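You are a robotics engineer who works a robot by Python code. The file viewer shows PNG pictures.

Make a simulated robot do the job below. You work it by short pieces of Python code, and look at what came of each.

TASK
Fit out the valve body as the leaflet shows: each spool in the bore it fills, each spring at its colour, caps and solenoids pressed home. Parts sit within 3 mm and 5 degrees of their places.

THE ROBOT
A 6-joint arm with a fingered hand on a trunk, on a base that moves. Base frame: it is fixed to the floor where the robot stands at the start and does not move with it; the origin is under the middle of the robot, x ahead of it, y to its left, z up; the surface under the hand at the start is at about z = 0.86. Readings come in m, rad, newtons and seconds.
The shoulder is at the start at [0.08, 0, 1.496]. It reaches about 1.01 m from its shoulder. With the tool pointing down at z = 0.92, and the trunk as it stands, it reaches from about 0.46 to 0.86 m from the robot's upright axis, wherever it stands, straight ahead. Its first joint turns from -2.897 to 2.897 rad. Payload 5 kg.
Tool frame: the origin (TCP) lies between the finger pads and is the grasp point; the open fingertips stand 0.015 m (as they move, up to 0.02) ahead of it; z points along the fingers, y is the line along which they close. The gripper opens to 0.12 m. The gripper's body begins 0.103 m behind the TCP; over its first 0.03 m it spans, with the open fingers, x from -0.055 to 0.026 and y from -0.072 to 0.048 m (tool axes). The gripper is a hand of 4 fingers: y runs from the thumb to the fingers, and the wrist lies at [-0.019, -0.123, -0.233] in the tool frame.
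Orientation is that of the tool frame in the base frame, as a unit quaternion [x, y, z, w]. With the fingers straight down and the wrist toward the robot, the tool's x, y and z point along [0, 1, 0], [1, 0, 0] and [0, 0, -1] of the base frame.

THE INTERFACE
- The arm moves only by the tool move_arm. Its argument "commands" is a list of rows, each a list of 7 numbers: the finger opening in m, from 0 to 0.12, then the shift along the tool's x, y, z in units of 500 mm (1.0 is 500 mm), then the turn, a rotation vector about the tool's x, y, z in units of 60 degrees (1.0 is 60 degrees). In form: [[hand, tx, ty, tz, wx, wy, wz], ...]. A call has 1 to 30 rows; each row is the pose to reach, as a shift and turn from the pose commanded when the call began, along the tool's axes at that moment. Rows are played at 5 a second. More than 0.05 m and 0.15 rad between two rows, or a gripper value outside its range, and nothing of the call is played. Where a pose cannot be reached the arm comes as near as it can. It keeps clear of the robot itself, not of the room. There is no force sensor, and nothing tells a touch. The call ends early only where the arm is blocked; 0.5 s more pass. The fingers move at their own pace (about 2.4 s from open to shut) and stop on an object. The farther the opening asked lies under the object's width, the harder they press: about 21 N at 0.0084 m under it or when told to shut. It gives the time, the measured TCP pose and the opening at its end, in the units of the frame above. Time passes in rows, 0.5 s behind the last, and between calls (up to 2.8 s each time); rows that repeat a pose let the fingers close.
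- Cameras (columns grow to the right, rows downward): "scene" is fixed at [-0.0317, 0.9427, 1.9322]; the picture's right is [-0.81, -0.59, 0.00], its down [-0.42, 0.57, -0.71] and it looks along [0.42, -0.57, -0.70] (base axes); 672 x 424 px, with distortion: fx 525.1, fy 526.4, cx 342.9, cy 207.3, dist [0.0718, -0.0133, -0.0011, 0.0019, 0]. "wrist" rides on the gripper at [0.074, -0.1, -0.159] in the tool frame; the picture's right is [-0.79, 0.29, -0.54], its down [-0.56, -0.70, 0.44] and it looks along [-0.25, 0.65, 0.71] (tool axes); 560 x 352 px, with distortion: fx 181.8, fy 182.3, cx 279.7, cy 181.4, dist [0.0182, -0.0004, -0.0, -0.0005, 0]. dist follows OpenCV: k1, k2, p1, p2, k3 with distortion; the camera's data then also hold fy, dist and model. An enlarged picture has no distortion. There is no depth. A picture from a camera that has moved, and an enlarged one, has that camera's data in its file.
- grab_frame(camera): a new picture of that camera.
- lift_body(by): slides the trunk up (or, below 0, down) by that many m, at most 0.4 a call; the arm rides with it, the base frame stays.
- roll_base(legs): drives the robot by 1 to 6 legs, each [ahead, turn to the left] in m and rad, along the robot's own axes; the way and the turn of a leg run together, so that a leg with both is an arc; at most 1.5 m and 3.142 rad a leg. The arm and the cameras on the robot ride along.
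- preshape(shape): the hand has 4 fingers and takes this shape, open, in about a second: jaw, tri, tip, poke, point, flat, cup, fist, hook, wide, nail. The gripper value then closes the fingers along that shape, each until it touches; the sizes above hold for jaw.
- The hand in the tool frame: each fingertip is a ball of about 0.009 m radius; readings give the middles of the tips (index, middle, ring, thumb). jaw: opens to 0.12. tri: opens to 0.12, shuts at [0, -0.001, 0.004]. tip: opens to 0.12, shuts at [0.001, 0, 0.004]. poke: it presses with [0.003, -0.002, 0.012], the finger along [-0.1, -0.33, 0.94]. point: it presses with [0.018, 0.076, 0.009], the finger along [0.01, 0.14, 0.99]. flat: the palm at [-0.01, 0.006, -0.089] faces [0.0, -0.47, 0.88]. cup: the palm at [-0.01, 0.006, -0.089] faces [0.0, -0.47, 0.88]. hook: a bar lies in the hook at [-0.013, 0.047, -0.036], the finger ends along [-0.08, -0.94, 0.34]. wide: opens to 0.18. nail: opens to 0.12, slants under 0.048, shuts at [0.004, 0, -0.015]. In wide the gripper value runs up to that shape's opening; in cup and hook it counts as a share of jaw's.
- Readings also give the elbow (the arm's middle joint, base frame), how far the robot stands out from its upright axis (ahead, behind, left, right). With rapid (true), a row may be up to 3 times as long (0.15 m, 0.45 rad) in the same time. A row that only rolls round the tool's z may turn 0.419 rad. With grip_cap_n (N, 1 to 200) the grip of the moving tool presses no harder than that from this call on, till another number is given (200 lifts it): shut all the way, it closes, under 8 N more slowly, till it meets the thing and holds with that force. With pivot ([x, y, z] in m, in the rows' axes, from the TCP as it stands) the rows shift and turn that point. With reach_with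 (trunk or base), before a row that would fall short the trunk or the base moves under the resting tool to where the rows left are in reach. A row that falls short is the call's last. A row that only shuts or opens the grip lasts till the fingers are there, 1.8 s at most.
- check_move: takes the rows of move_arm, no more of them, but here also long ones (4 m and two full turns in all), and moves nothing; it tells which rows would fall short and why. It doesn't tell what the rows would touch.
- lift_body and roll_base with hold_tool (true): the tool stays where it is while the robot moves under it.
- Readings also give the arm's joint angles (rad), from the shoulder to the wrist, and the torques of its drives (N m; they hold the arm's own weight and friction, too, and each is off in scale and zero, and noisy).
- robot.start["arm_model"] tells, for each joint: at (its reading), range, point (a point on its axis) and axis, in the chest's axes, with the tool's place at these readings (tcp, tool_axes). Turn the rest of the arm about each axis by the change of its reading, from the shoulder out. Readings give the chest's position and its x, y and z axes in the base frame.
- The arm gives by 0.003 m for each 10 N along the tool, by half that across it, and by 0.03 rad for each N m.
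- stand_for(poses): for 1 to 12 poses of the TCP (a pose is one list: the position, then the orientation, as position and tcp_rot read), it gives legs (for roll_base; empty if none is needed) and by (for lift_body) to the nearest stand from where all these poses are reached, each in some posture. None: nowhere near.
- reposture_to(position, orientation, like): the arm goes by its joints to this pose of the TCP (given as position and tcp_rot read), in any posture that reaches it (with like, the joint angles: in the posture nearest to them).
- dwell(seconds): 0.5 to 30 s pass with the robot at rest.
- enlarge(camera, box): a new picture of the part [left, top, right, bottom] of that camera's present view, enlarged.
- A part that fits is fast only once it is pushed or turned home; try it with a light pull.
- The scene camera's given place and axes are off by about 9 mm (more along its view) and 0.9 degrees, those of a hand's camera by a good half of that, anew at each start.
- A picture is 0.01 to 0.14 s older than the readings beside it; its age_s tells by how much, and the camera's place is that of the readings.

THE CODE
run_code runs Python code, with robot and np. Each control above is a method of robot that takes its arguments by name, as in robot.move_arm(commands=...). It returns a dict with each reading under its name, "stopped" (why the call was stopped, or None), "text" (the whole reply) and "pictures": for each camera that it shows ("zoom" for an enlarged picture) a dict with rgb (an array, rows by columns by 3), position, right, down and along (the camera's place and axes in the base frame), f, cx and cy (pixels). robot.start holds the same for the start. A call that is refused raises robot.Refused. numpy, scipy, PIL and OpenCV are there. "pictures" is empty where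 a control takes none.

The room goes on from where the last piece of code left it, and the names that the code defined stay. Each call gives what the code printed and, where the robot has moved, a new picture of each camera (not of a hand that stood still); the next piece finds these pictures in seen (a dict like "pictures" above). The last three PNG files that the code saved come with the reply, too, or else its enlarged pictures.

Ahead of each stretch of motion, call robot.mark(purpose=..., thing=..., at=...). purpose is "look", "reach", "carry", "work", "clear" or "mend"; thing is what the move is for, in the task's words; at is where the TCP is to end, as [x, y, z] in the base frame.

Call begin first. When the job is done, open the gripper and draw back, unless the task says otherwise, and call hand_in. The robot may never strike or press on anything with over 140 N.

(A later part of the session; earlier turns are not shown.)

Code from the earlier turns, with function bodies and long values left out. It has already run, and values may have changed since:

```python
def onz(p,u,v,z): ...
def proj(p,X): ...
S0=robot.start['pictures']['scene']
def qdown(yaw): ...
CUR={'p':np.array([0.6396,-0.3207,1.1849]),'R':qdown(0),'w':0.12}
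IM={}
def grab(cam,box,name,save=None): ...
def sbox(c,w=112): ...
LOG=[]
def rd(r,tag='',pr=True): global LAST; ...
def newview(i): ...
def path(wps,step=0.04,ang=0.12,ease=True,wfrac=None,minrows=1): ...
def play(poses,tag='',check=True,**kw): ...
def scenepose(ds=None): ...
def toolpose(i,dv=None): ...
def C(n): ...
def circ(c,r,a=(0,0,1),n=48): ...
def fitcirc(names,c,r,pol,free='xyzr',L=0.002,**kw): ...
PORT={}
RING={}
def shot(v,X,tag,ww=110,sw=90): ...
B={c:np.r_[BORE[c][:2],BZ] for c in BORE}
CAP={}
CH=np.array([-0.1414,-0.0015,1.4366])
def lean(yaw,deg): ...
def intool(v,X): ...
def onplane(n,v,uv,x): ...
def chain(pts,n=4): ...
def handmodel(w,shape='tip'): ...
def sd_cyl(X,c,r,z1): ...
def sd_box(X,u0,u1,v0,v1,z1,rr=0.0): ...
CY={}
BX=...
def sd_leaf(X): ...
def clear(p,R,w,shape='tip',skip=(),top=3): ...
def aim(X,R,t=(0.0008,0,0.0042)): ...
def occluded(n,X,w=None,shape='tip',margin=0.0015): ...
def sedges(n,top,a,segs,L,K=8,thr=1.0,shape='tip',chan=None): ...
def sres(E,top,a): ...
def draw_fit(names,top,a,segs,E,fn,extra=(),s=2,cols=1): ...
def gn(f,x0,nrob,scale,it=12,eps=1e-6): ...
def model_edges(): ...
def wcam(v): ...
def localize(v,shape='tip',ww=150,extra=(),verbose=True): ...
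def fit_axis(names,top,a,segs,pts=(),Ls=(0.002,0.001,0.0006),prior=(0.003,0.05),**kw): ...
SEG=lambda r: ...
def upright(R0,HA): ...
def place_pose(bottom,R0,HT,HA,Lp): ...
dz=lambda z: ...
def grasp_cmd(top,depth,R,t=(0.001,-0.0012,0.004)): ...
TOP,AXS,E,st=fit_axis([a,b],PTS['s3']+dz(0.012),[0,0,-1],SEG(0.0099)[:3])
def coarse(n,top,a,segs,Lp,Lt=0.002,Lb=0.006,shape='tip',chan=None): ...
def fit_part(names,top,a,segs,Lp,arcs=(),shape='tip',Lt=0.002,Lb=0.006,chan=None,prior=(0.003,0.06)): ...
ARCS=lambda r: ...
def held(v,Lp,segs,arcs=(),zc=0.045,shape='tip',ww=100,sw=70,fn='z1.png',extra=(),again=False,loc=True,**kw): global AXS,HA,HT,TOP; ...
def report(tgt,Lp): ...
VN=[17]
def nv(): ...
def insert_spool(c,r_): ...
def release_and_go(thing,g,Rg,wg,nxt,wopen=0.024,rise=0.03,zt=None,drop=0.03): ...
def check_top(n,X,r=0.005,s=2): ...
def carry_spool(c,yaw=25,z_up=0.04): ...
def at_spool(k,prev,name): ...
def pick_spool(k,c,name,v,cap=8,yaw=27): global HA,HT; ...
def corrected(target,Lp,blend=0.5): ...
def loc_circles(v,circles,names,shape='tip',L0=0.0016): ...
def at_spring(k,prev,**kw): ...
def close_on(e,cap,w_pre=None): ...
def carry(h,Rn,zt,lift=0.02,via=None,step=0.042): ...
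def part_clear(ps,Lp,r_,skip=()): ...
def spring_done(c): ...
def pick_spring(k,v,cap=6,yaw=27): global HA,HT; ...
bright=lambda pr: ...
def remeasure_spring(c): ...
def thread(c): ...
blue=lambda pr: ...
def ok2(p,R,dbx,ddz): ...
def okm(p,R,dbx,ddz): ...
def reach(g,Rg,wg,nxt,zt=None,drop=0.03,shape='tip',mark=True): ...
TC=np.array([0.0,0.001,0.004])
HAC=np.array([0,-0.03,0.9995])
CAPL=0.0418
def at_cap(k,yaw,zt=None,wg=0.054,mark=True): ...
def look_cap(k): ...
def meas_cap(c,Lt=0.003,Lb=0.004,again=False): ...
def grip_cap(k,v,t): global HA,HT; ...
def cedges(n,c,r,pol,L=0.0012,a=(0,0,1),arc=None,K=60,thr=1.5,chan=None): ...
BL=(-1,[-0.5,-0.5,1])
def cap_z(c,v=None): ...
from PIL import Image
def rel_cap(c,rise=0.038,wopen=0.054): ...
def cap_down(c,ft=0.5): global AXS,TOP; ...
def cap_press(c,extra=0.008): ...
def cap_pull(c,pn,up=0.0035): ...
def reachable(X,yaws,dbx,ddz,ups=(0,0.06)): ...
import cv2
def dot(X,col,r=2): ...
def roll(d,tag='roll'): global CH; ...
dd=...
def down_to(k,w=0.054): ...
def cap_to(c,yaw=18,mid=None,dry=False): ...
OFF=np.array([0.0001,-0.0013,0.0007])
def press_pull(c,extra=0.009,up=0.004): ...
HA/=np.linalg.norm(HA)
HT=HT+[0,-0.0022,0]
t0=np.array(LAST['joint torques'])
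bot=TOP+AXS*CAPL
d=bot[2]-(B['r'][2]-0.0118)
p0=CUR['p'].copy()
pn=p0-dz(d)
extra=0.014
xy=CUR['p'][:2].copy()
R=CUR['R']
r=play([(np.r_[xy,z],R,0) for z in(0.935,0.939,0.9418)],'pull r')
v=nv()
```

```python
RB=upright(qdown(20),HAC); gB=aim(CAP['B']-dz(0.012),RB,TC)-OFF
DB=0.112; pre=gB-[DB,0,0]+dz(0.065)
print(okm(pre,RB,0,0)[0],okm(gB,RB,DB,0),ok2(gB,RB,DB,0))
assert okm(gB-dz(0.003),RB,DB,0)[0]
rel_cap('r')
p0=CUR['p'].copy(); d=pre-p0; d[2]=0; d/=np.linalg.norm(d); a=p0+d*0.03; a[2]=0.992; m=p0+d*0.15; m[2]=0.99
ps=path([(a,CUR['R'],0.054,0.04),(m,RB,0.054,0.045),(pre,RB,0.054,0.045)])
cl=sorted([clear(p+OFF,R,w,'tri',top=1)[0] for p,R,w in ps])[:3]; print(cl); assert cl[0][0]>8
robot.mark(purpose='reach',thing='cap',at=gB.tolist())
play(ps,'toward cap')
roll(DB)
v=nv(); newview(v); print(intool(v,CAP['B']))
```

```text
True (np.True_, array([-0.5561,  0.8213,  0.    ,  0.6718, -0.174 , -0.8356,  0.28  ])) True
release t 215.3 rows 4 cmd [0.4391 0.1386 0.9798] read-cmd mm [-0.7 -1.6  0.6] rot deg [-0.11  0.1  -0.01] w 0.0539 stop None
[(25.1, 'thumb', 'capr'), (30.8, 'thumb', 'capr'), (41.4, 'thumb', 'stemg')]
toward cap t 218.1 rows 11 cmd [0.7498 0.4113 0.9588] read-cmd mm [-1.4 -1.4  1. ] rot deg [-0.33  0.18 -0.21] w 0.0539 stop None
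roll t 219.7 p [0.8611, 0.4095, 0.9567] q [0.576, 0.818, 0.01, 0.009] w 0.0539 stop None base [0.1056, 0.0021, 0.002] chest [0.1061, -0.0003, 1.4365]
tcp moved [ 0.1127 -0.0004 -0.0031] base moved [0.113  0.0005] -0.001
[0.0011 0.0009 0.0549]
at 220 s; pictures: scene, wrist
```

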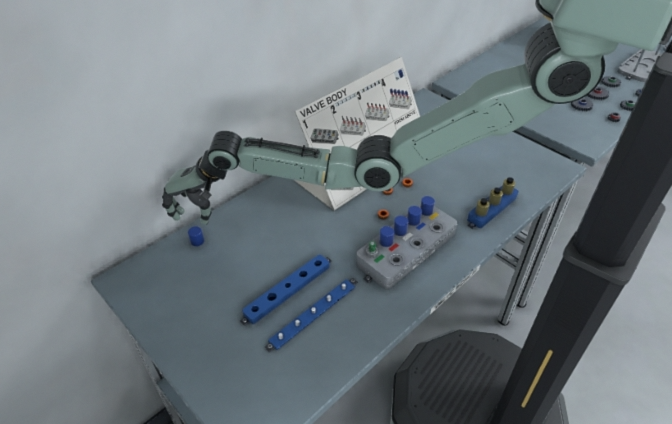

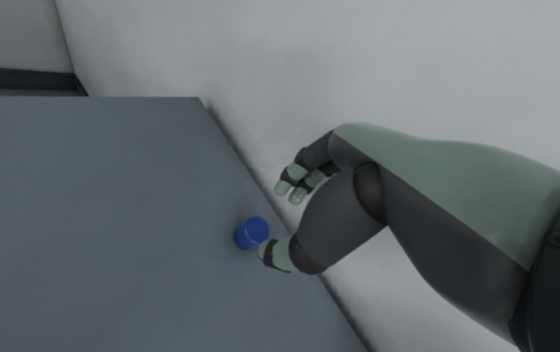

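```python
for c in 'rwby': cap_z(c)
grab('scene',[455,170,535,220],'s_solA'); grab('scene',[465,180,521,235],'s_solB'); grab('scene',[462,190,504,230],'s_solC')
ims=[IM[n]['rgb'] for n in('s_solA','s_solB','s_solC')]
print([i.shape for i in ims])
Image.fromarray(IM['s_solB']['rgb']).resize((1344,844)).save('z2.png')
v,t=down_to('B')
```

```text
cap r top edge z 0.94688 rim z 0.9076 0.07 0.06
cap w top edge z 0.94694 rim z 0.90764 0.08 0.07
cap b top edge z 0.94697 rim z 0.90743 0.07 0.07
cap y top edge z 0.94705 rim z 0.90769 0.09 0.06
[(422, 672, 3), (422, 672, 3), (422, 672, 3)]
[(9.7, 'index', 'capB'), (9.7, 'index', 'capB')]
at cap t 221.1 rows 5 cmd [0.8619 0.41   0.8945] read-cmd mm [-1.9 -0.4  0.2] rot deg [-0.24  0.12 -0.25] w 0.0539 stop None
[[0.0109, 0.0348, 0.0053], [-0.0119, 0.0359, 0.0043], [-0.0323, -0.0075, -0.0667], [-0.0001, -0.037, 0.0031]] cap in tool by readings [0.0005 0.0031 0.0045] by picture [0.0008 0.004  0.0053] (15, 15, 0.06, [np.float64(2.82)])
at 221 s; pictures: scene, wrist, z2.png, z1.png
```

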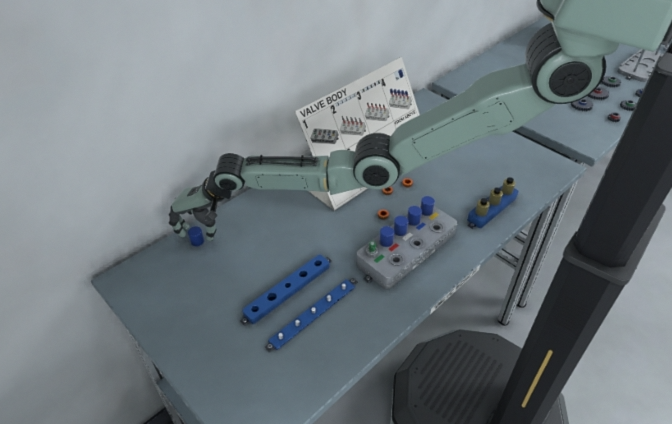

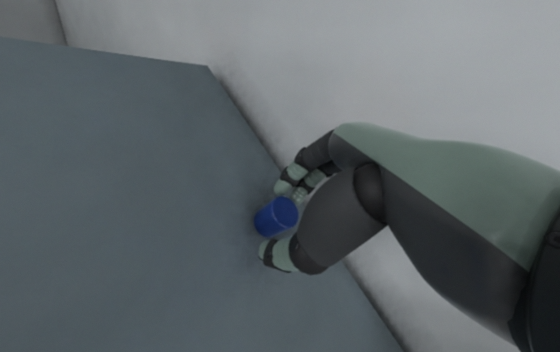

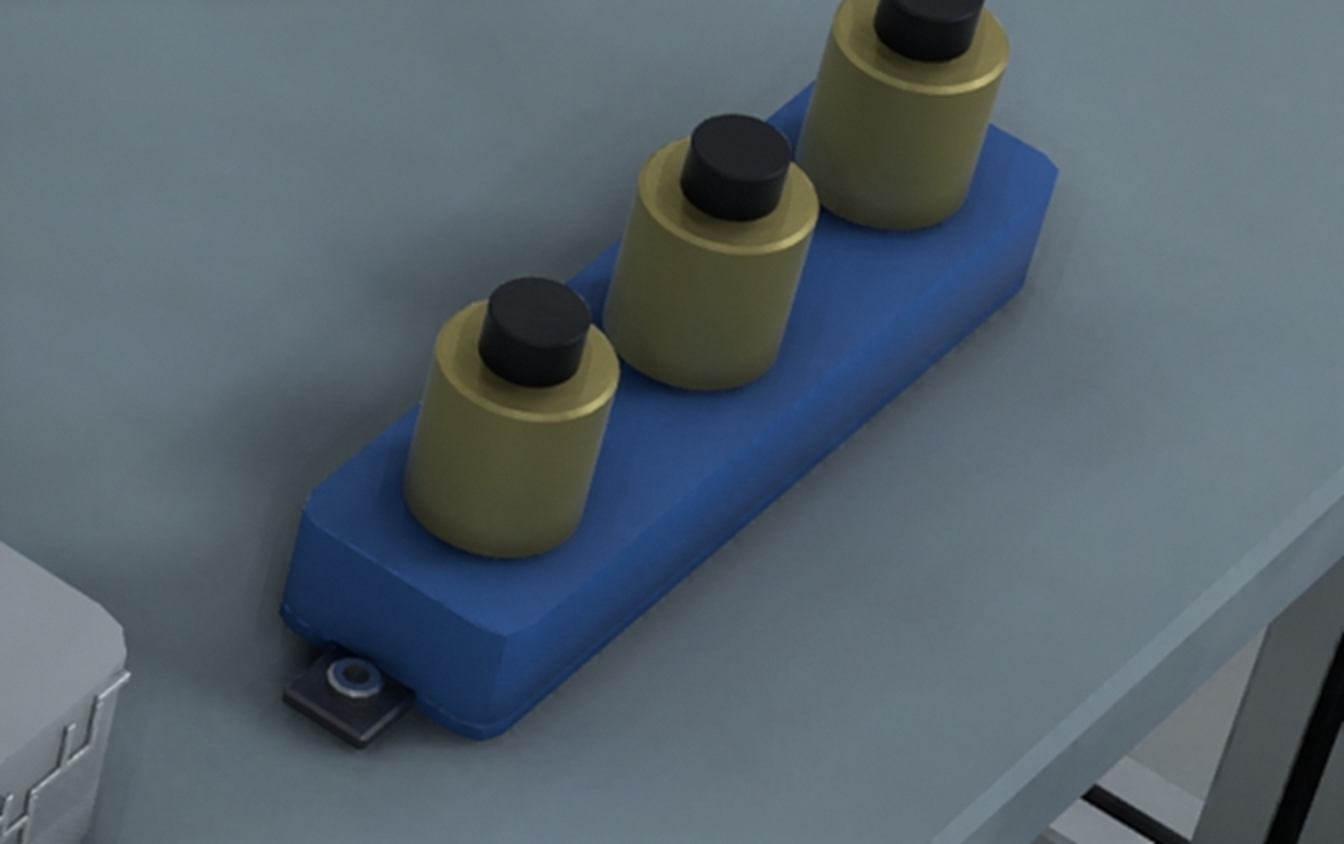

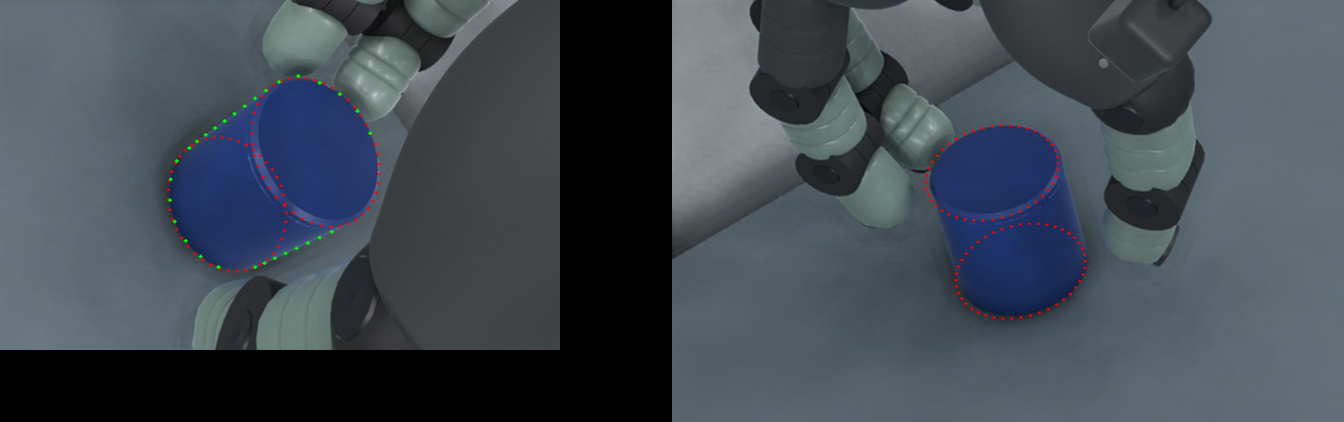

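```python
p=C('s_solB')
def vert(p,ub,ut,z0=0.8605):
    X=onz(p,ub[0],ub[1],z0); zs=np.linspace(z0,z0+0.1,1001); q=proj(p,np.c_[np.tile(X[:2],(1001,1)),zs]); d=np.linalg.norm(q-ut,axis=1); return X,zs[d.argmin()],d.min()
for ub,ut in(((485,738),(505,637)),((281,612),(305,505)),((1024,286),(1057,172))):
    print(vert(p,np.array(ub)/2-0.25,np.array(ut)/2-0.25))
print(BL)
print([n for n in IM if 'sol' in n], BX)
```

```text
(array([ 0.28  , -0.1003,  0.8605]), np.float64(0.8862), np.float64(3.3532830800591458))
(array([ 0.3241, -0.1062,  0.8605]), np.float64(0.888), np.float64(0.6877847234795645))
(array([ 0.2532, -0.2698,  0.8605]), np.float64(0.8897), np.float64(1.465600699871288))
(-1, [-0.5, -0.5, 1])
['s_sol', 'w2_sol', 's_solA', 's_solB', 's_solC'] {'body': (-0.139, 0.139, -0.06, 0.056, 0.9066, 0.011), 'rack': (0.19, 0.44, 0.089, 0.131, 0.881, 0.005), 'strip': (0.189, 0.44, 0.001, 0.033, 0.8667, 0), 'tab1': (0.174, 0.19, 0.105, 0.122, 0.868, 0), 'tab2': (0.174, 0.19, 0.01, 0.027, 0.868, 0)}
at 221 s; pictures: none, as the robot has not moved
```

```python
YL=(-1,[0.5,0.5,-1]); ZR=0.8883
p=C('s_solB'); SOL={}
for k,ub in (('1',(495,492)),('2',(693,328)),('3',(885,168))):
    c=onz(p,ub[0]/2,ub[1]/2,ZR)
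    n=f's_sol{k}'; ps_=dict(S0); o,R_=scenepose(); ps_['position']=o; ps_['right'],ps_['down'],ps_['along']=R_.T
    grab('scene',sbox(proj(ps_,c+dz(0.018)),48),n)
    x,e,E=fitcirc([n],c,0.016,YL,free='xyr',L=0.003,arc=(0,80)); print(k,c,x,e,len(E))
    SOL[k]=x
def cyl_draw(n,c,levels,s=2):
    im=Image.fromarray(IM[n]['rgb']).resize((672*s,422*s),Image.LANCZOS); a=np.ascontiguousarray(np.array(im))
    for z,r_ in levels:
        for u in proj(C(n),circ(np.r_[c[:2],z],r_)): cv2.circle(a,(int(round((u[0]+0.5)*s-0.5)),int(round((u[1]+0.5)*s-0.5))),1,(255,0,0),-1)
    return a
x=SOL['1']
t,e,E=fitcirc(['s_sol1'],np.r_[x[:2],0.924],x[3],YL,free='z',L=0.004,arc=(120,25)); print(t,e)
a=cyl_draw('s_sol1',x,[(ZR,x[3]),(0.9243,x[3]),(0.9243,0.009),(0.9343,0.009)]); Image.fromarray(a).save('z1.png')
```

```text
1 [ 0.2985 -0.1297  0.8883] [ 0.2986 -0.1289  0.8883  0.016 ] 0.03535767724209549 60
2 [ 0.2893 -0.1907  0.8883] [ 0.2894 -0.1901  0.8883  0.0158] 0.032577932532716625 55
3 [ 0.2801 -0.2526  0.8883] [ 0.28   -0.2512  0.8883  0.0156] 0.06067263033723673 46
[ 0.2986 -0.1289  0.9223  0.016 ] 0.041997972576496984
at 221 s; pictures: z1.png
```

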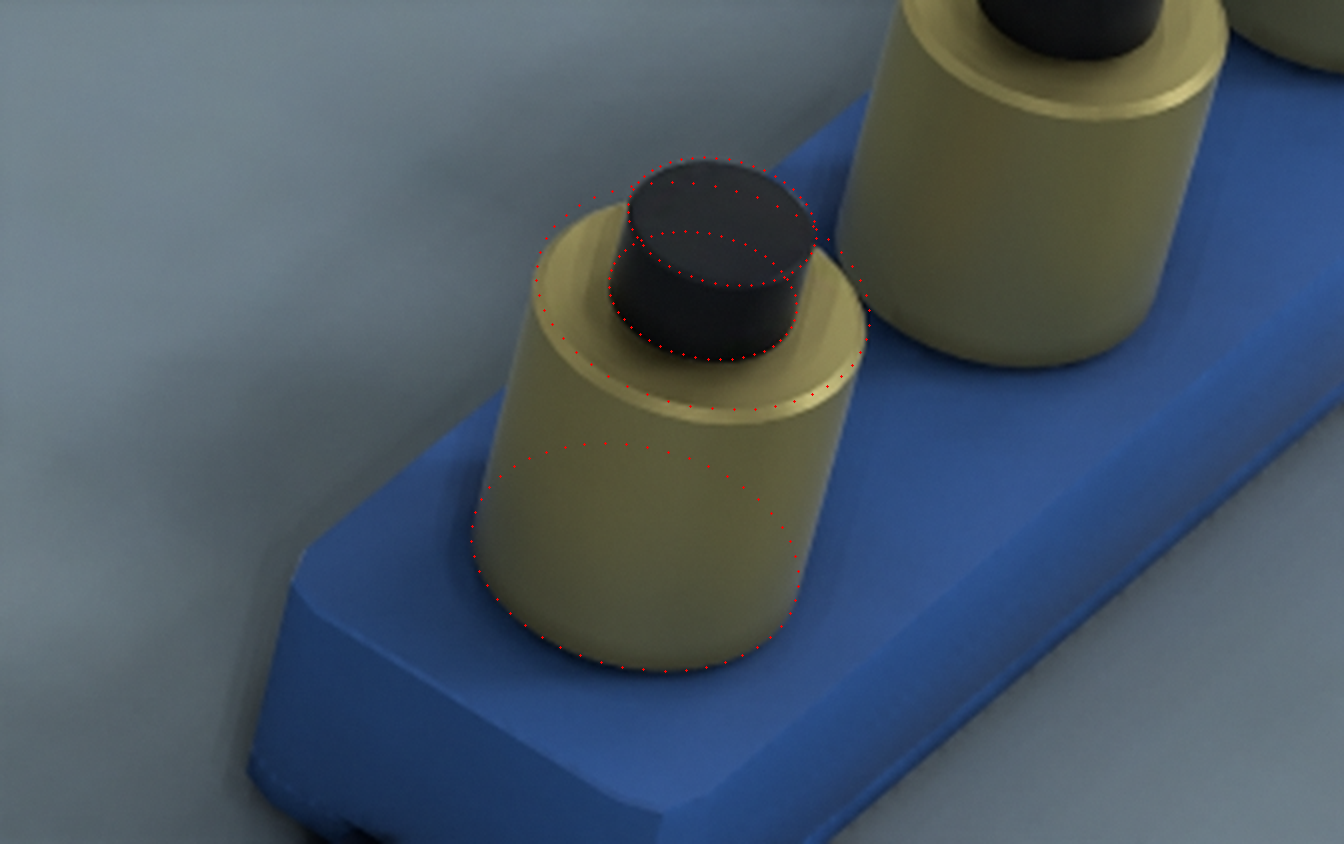

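```python
for bx in (-0.17,-0.15,-0.13,-0.11):
    dbx=bx-CH[0]; s=f'bx {bx}: '
    for k in '123': s+=f"S{k}{reachable(np.r_[SOL[k][:2],0.9243],(-25,-10,5,18),dbx,0,(-0.005,0.09))} "
    for k in 'abc': s+=f"P{k}{reachable(np.r_[PORT[k][:2],0.92],(-10,5,18),dbx,0,(-0.01,0.09))} "
    for k in 'ABC': s+=f"R{k}{reachable(np.r_[RING[k][:2],0.875],(-30,-10,18,60),dbx,0,(-0.005,0.09))} "
    print(s)
```

```text
bx -0.17: S1[-25, -10, 5, 18] S2[-25, -10, 5, 18] S3[-25, -10, 5, 18] Pa[-10, 5, 18] Pb[-10, 5, 18] Pc[-10, 5, 18] RA[-30, -10, 18, 60] RB[-30, -10, 18, 60] RC[-30, -10, 18, 60] 
bx -0.15: S1[-25, -10, 5, 18] S2[-25, -10, 5, 18] S3[-25, -10, 5, 18] Pa[-10, 5, 18] Pb[-10, 5, 18] Pc[-10, 5, 18] RA[-30, -10, 18, 60] RB[-30, -10, 18, 60] RC[-30, -10, 18, 60] 
bx -0.13: S1[-25, -10, 5, 18] S2[-25, -10, 5, 18] S3[-25, -10, 5, 18] Pa[-10, 5, 18] Pb[-10, 5, 18] Pc[-10, 5, 18] RA[-30, -10, 18, 60] RB[-30, -10, 18, 60] RC[-30, -10, 18, 60] 
bx -0.11: S1[-25, -10, 5, 18] S2[-25, -10, 5, 18] S3[-25, -10, 5, 18] Pa[-10, 5, 18] Pb[-10, 5, 18] Pc[-10, 5, 18] RA[-30, -10, 18, 60] RB[-30, -10, 18, 60] RC[-30, -10, 18, 60]
at 221 s; pictures: none, as the robot has not moved
```

```python
grip_cap('B',v,t)
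HA=np.array([-0.035,-0.005,1.0]); HA/=np.linalg.norm(HA); HT=HT+[0,-0.0028,0]
p0=CUR['p'].copy(); R=CUR['R']
robot.mark(purpose='carry',thing='cap onto the bore at the green mark',at=[0.445,0.191,0.941])
dd=np.array([-0.92,-0.39,0])
play(path([(p0+dz(0.015),R,0,0.012),(p0+dd*0.02+dz(0.055),R,0,0.03),(p0+dd*0.07+dz(0.095),R,0,0.04)]),'lift')
roll(-0.245); print(LAST['width'],LAST['fingertips'])
assert LAST['width']>0.02
e=cap_to('g')
```

```text
Traceback (most recent call last):
  File "code121", line 1, in <module>
    grip_cap('B',v,t)
    ~~~~~~~~^^^^^^^^^
  File "code87", line 8, in grip_cap
    e=intool(v,t-dz(0.012))-TC; e[2]=np.clip(e[2],-0.002,0.002); ztop=intool(v,t)[2]-e[2]
               ~^~~~~~~~~~
ValueError: operands could not be broadcast together with shapes (4,) (3,)
at 221 s; pictures: none, as the robot has not moved
```

```python
v,t=look_cap('B')
grip_cap('B',v,t)
HA=np.array([-0.035,-0.005,1.0]); HA/=np.linalg.norm(HA); HT=HT+[0,-0.0028,0]
p0=CUR['p'].copy(); R=CUR['R']
robot.mark(purpose='carry',thing='cap onto the bore at the green mark',at=[0.445,0.191,0.941])
dd=np.array([-0.92,-0.39,0])
play(path([(p0+dz(0.015),R,0,0.012),(p0+dd*0.02+dz(0.055),R,0,0.03),(p0+dd*0.07+dz(0.095),R,0,0.04)]),'lift')
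roll(-0.245); print(LAST['width'],LAST['fingertips'])
assert LAST['width']>0.02
e=cap_to('g')
```

```text
[[0.0109, 0.0348, 0.0053], [-0.0119, 0.0359, 0.0043], [-0.0323, -0.0075, -0.0667], [-0.0001, -0.037, 0.0031]] cap in tool by readings [0.0005 0.0031 0.0045] by picture [0.0008 0.0041 0.0054] (15, 15, 0.05, [np.float64(2.81)])
close t 223.0 rows 2 cmd [0.8646 0.4119 0.8932] read-cmd mm [-1.1 -1.3  0.5] rot deg [-0.21 -0.04 -0.25] w 0.0278 stop None
[[0.0116, 0.0226, 0.0052], [-0.012, 0.0229, 0.0048], [-0.0335, -0.0079, -0.0688], [0.0001, -0.0253, 0.0042]]
lift t 224.7 rows 6 cmd [0.8002 0.3846 0.9882] read-cmd mm [-0.7 -0.6 -0.1] rot deg [-0.12 -0.11 -0.15] w 0.0254 stop None
roll t 227.0 p [0.5501, 0.3833, 0.9896] q [0.575, 0.818, 0.011, 0.009] w 0.0254 stop None base [-0.1431, -0.0041, -0.002] chest [-0.1441, 0.0, 1.4365]
tcp moved [-0.2494 -0.0007  0.0015] base moved [-0.2486 -0.0062] -0.004
0.0254 [[0.0115, 0.0223, 0.0048], [-0.0112, 0.0231, 0.0053], [-0.0329, -0.0051, -0.0767], [-0.0002, -0.0244, 0.004]]
[(17.9, 'capr'), (21.0, 'bossr'), (28.3, 'springr'), (30.9, 'stemr')] [(20.9, 'thumb', 'capr'), (21.9, 'thumb', 'capr'), (26.0, 'thumb', 'capr')]
leaflet 184.9
hover g t 229.6 rows 11 cmd [0.446  0.1923 0.9556] read-cmd mm [-0.7 -0.7  0.5] rot deg [ 0.15  0.08 -0.02] w 0.0256 stop None
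[[0.0115, 0.0223, 0.0048], [-0.0119, 0.0218, 0.0052], [-0.0329, -0.0055, -0.0776], [0.0009, -0.025, 0.0034]]
loc 75 n 290 med px 0.19 dv [ 0.5 -0.3  0.5 -0.2  0.2  0. ] tool-cmd mm [-0.2 -1.9  0.7] deg [ 0.06  0.06 -0.01]
fit (13, 30, 0.07, [np.float64(2.83), np.float64(2.42)]) moved mm [0.7 1.5 0.6] [0.8 1.8 0.6] HT [ 0.0013 -0.0004 -0.0086] HA [-0.0289 -0.001   0.9996]
bottom - target mm [0.46 1.25 4.59] tilt [0.05 0.46]
at 230 s; pictures: scene, wrist, z1.png
```

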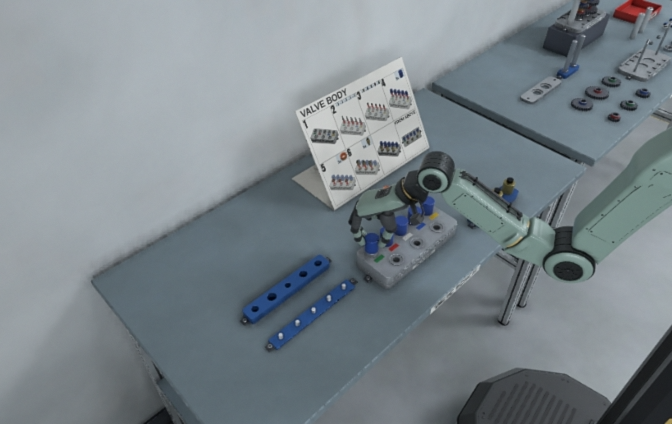

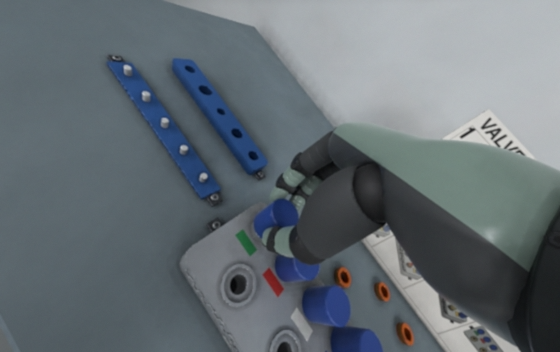

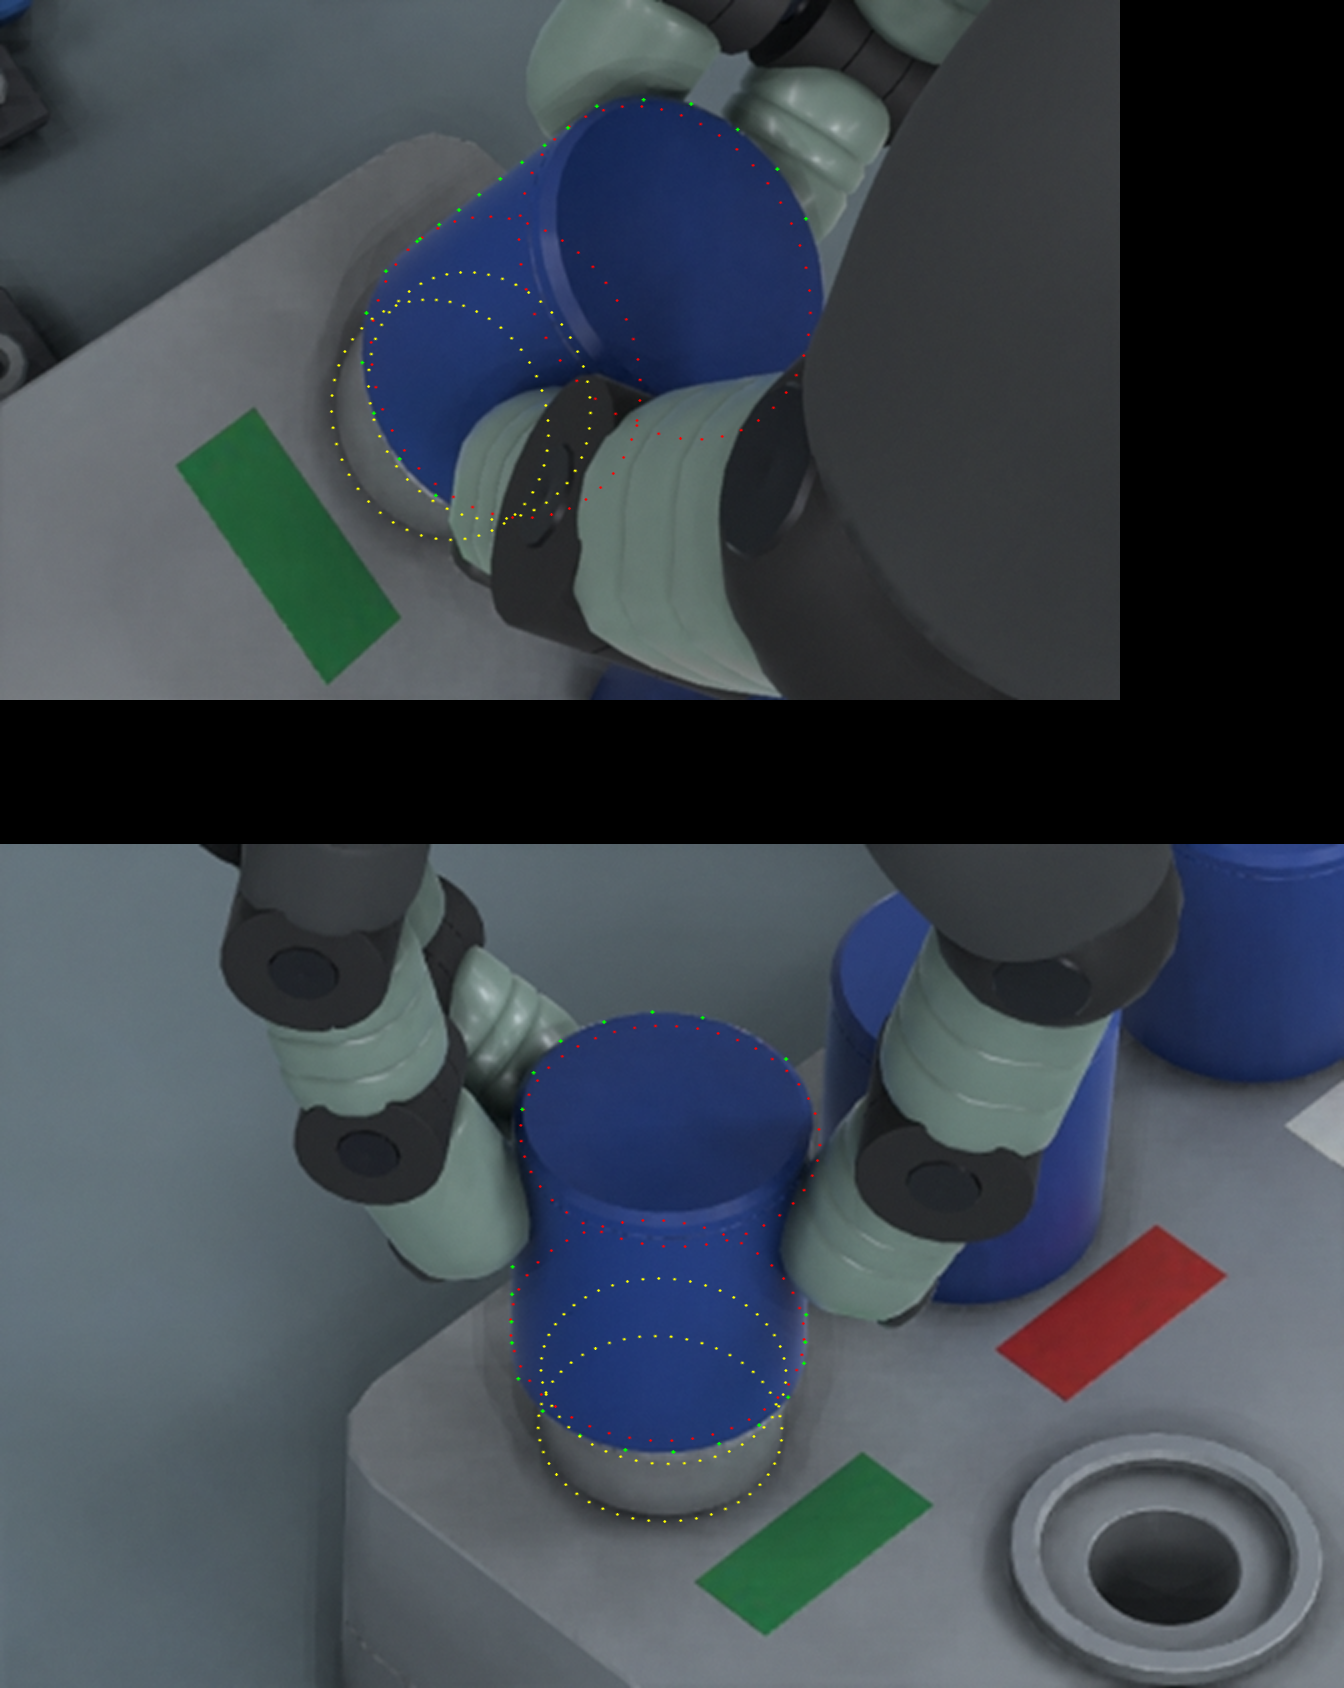

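```python
OFF=np.array([-0.0001,-0.0016,0.0005])
p1,Rn,r=cap_down('g')
e=meas_cap('g'); t0=np.array(LAST['joint torques']); print(t0)
if e[2]<-0.006 and np.linalg.norm(e[:2])<0.0012:
    fo=toolpose(VN[0])[0][2]-CUR['p'][2]
    pn,z1,zr=cap_press('g',0.008); print('torque change',np.array(LAST['joint torques'])-t0,pn,fo); localize(VN[0],'tri'); print(toolpose(VN[0])[0])
```

```text
lower g t 230.9 rows 4 cmd [0.4455 0.191  0.9431] read-cmd mm [-0.1 -1.   1.1] rot deg [-0.14 -0.28 -0.02] w 0.0255 stop None
[[0.0115, 0.0223, 0.0048], [-0.0119, 0.0218, 0.0052], [-0.0329, -0.0055, -0.0776], [-0.0004, -0.0249, 0.0042]]
loc 76 n 287 med px 0.2 dv [ 0.5 -0.3  0.2  0.1  0.3 -0.3] tool-cmd mm [ 0.3 -1.6  1.3] deg [-0.16 -0.28 -0.01]
fit (13, 29, 0.07, [np.float64(2.83), np.float64(2.62)]) moved mm [-0.1 -0.4  0. ] [-0.1 -0.2  0. ] HT [ 0.0009 -0.0007 -0.0086] HA [-0.0225  0.0003  0.9997]
bottom - target mm [ 0.52 -0.11 -7.34] tilt [0.33 0.39]
[-2.55 16.13  0.46  9.47  0.08  1.35 -0.02]
press g t 231.8 rows 4 cmd [0.4455 0.191  0.9307] read-cmd mm [-0.2 -0.4  7.5] rot deg [ 0.   -0.67 -0.03] w 0.0262 stop None
[[0.0111, 0.0213, 0.0035], [-0.0118, 0.0207, 0.004], [-0.0329, -0.0055, -0.0776], [-0.0004, -0.0249, 0.0042]]
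cap g top edge z 0.94661 rim z 0.90716 0.04 0.06
torque change [ 2.63 -4.15 -0.78 -4.94 -0.78 -0.96 -0.11] [0.4455 0.191  0.9387] 0.0012589180858366689
loc 77 n 281 med px 0.21 dv [ 0.7  0.1 -0.   0.2  0.2 -0.3] tool-cmd mm [-0.  -1.   7.8] deg [ 0.03 -0.67  0.04]
[0.4455 0.19   0.9385]
at 232 s; pictures: scene, wrist, z1.png
```

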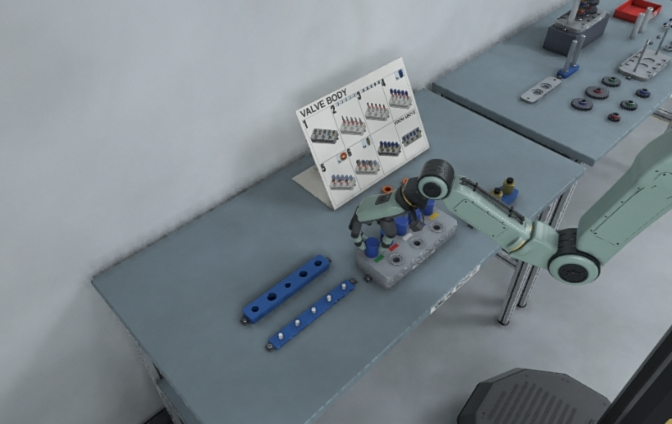

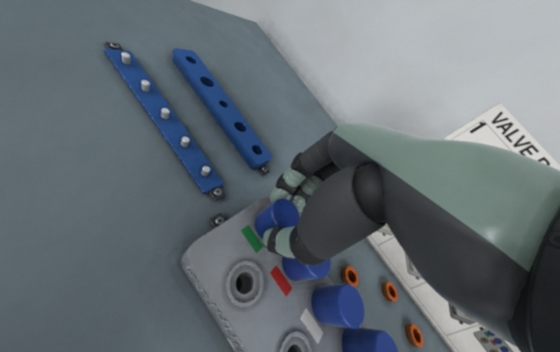

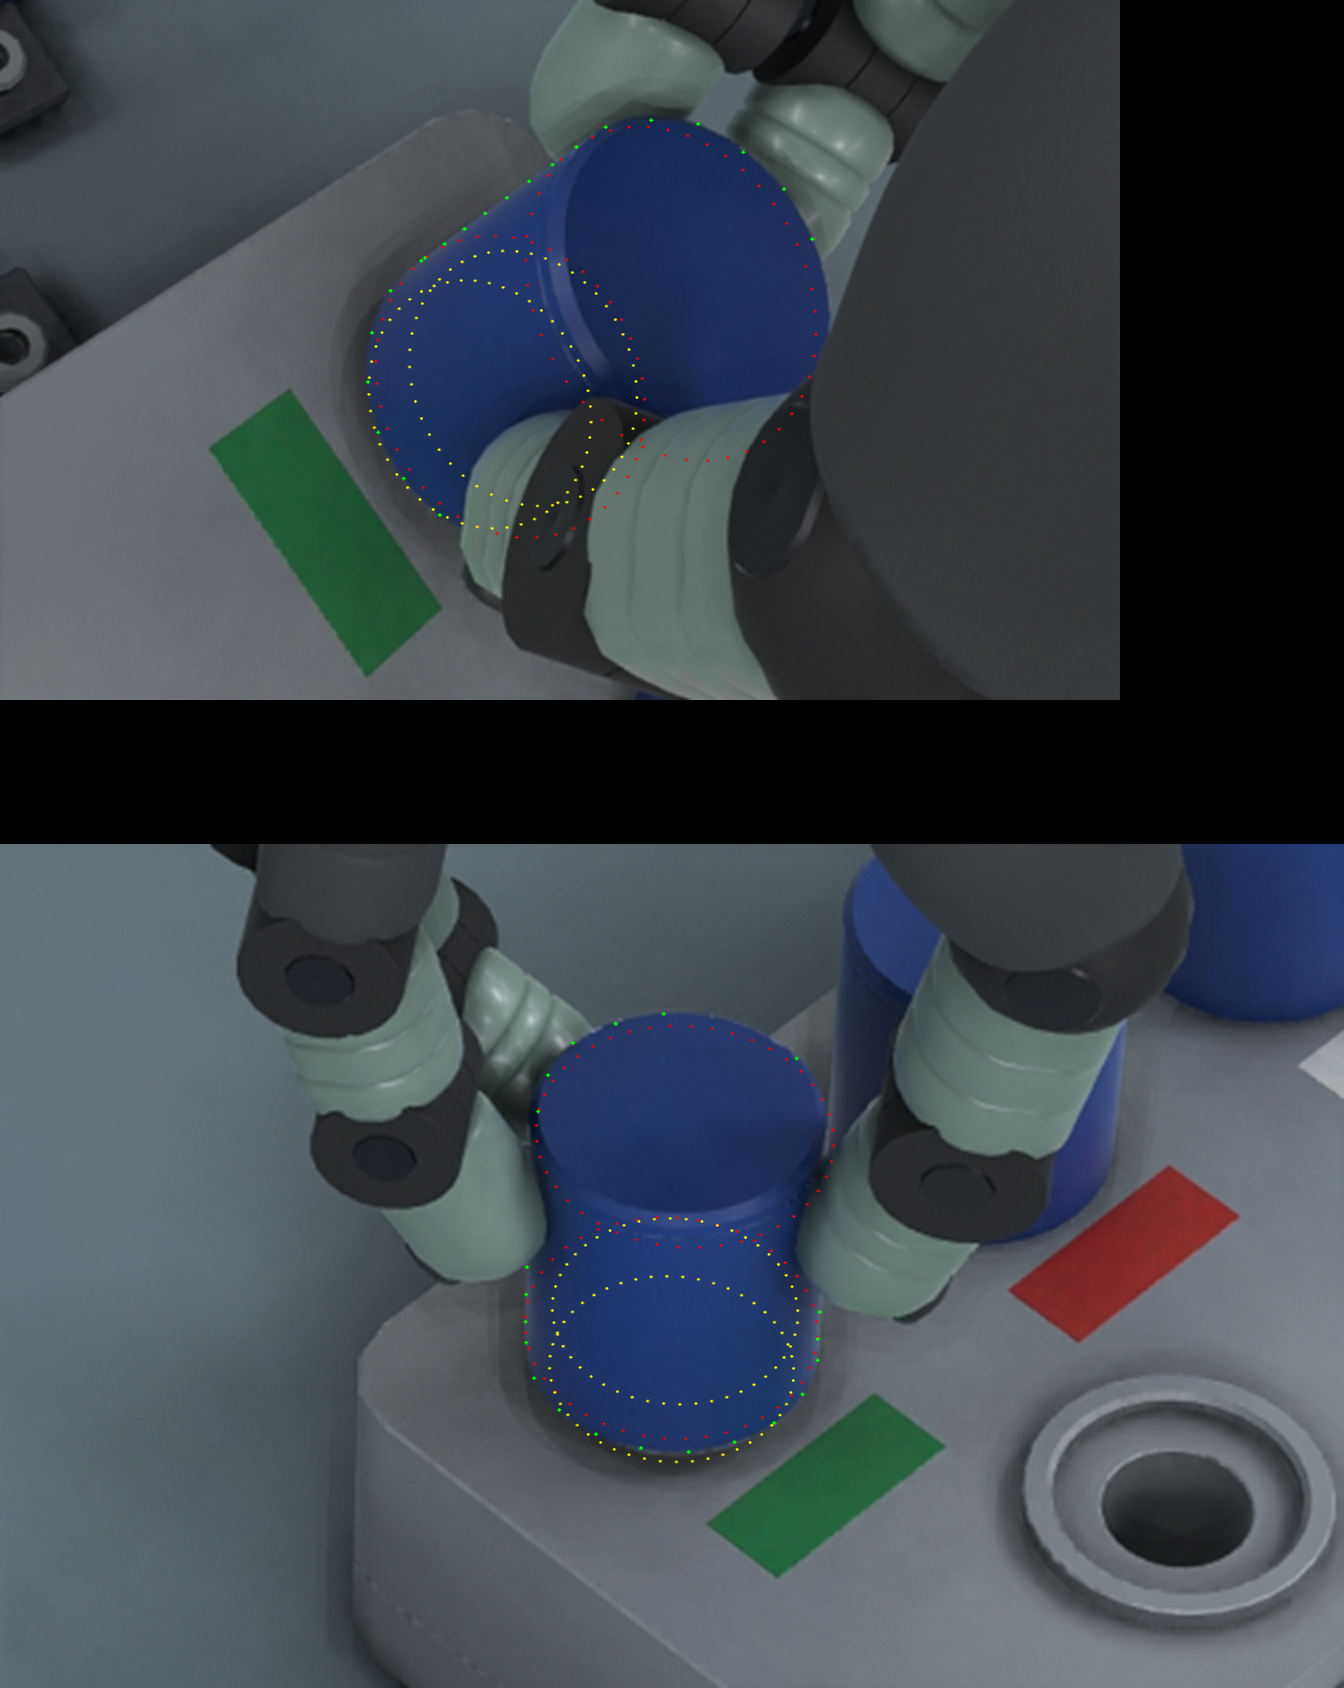

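```python
robot.mark(purpose='work',thing='try the cap with a light pull',at=[0.4455,0.191,0.9405])
xy=CUR['p'][:2].copy(); R=CUR['R']
r=play([(np.r_[xy,z],R,0) for z in(0.939,0.9424)],'pull g'); print(r['fingertips'],np.array(r['joint torques'])-t0)
v=nv(); newview(v); localize(v,'tri'); print(toolpose(v)[0])
try: cap_z('g')
except Exception as ex: print('cap moved')
```

```text
pull g t 232.6 rows 2 cmd [0.4455 0.191  0.9424] read-cmd mm [-0.9 -0.7 -1.5] rot deg [-0.19  0.04 -0.02] w 0.0254 stop None
[[0.0118, 0.0212, 0.0047], [-0.0113, 0.0223, 0.0032], [-0.0329, -0.0055, -0.0776], [-0.0004, -0.0249, 0.0042]] [ 2.28  4.47 -0.26  3.08 -0.19  1.07  0.04]
loc 78 n 286 med px 0.18 dv [ 0.6  0.3 -0.4  0.4  0.1 -0.6] tool-cmd mm [-0.4 -1.2 -2.1] deg [-0.2  -0.04 -0.03]
[0.4451 0.1899 0.9403]
cap g top edge z 0.94678 rim z 0.90727 0.1 0.04
at 233 s; pictures: scene, wrist, 945_zoom.png, 946_zoom.png, 947_zoom.png
```

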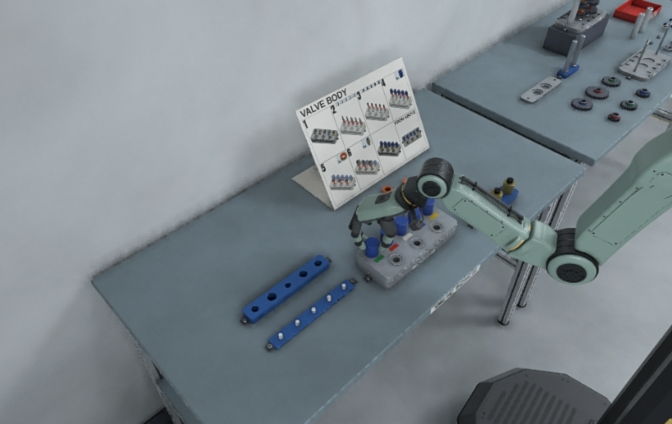

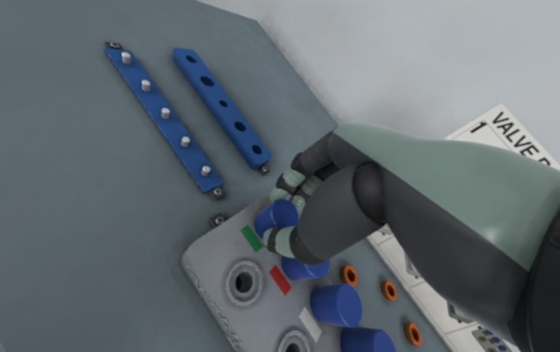

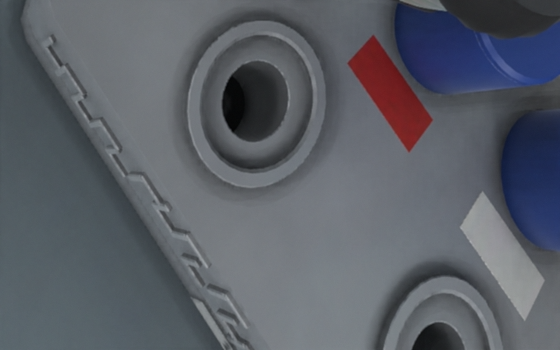

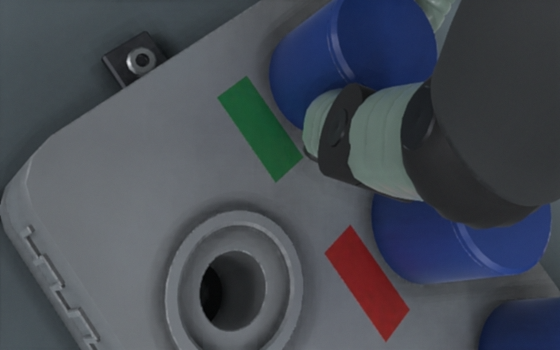

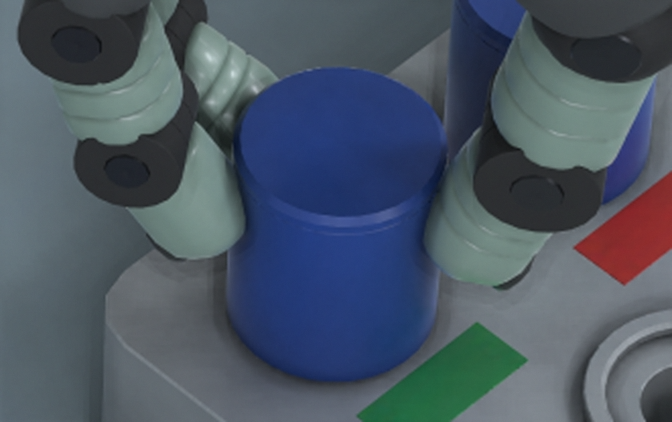

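```python
print(TC, CY['ringA'])
v=VN[0]
for k in 'ABC': shot(v,RING[k][:3]-dz(0.005),'ring'+k,50,32)
grab('scene',[318,128,392,196],'s_leaf56')
outs=[Image.fromarray(IM[f'{c}{v}_ring{k}']['rgb']).resize((560,352)) for c in 'ws' for k in 'ABC']
W=Image.new('RGB',(1680,704))
for i,o in enumerate(outs): W.paste(o,((i%3)*560,(i//3)*352))
W.save('z1.png'); Image.fromarray(IM['s_leaf56']['rgb']).resize((1344,844),Image.LANCZOS).save('z2.png')
```

```text
[0.    0.001 0.004] (array([0.5203, 0.0246, 0.8705, 0.015 ]), 0.015, 0.8706)
at 233 s; pictures: z1.png, z2.png
```

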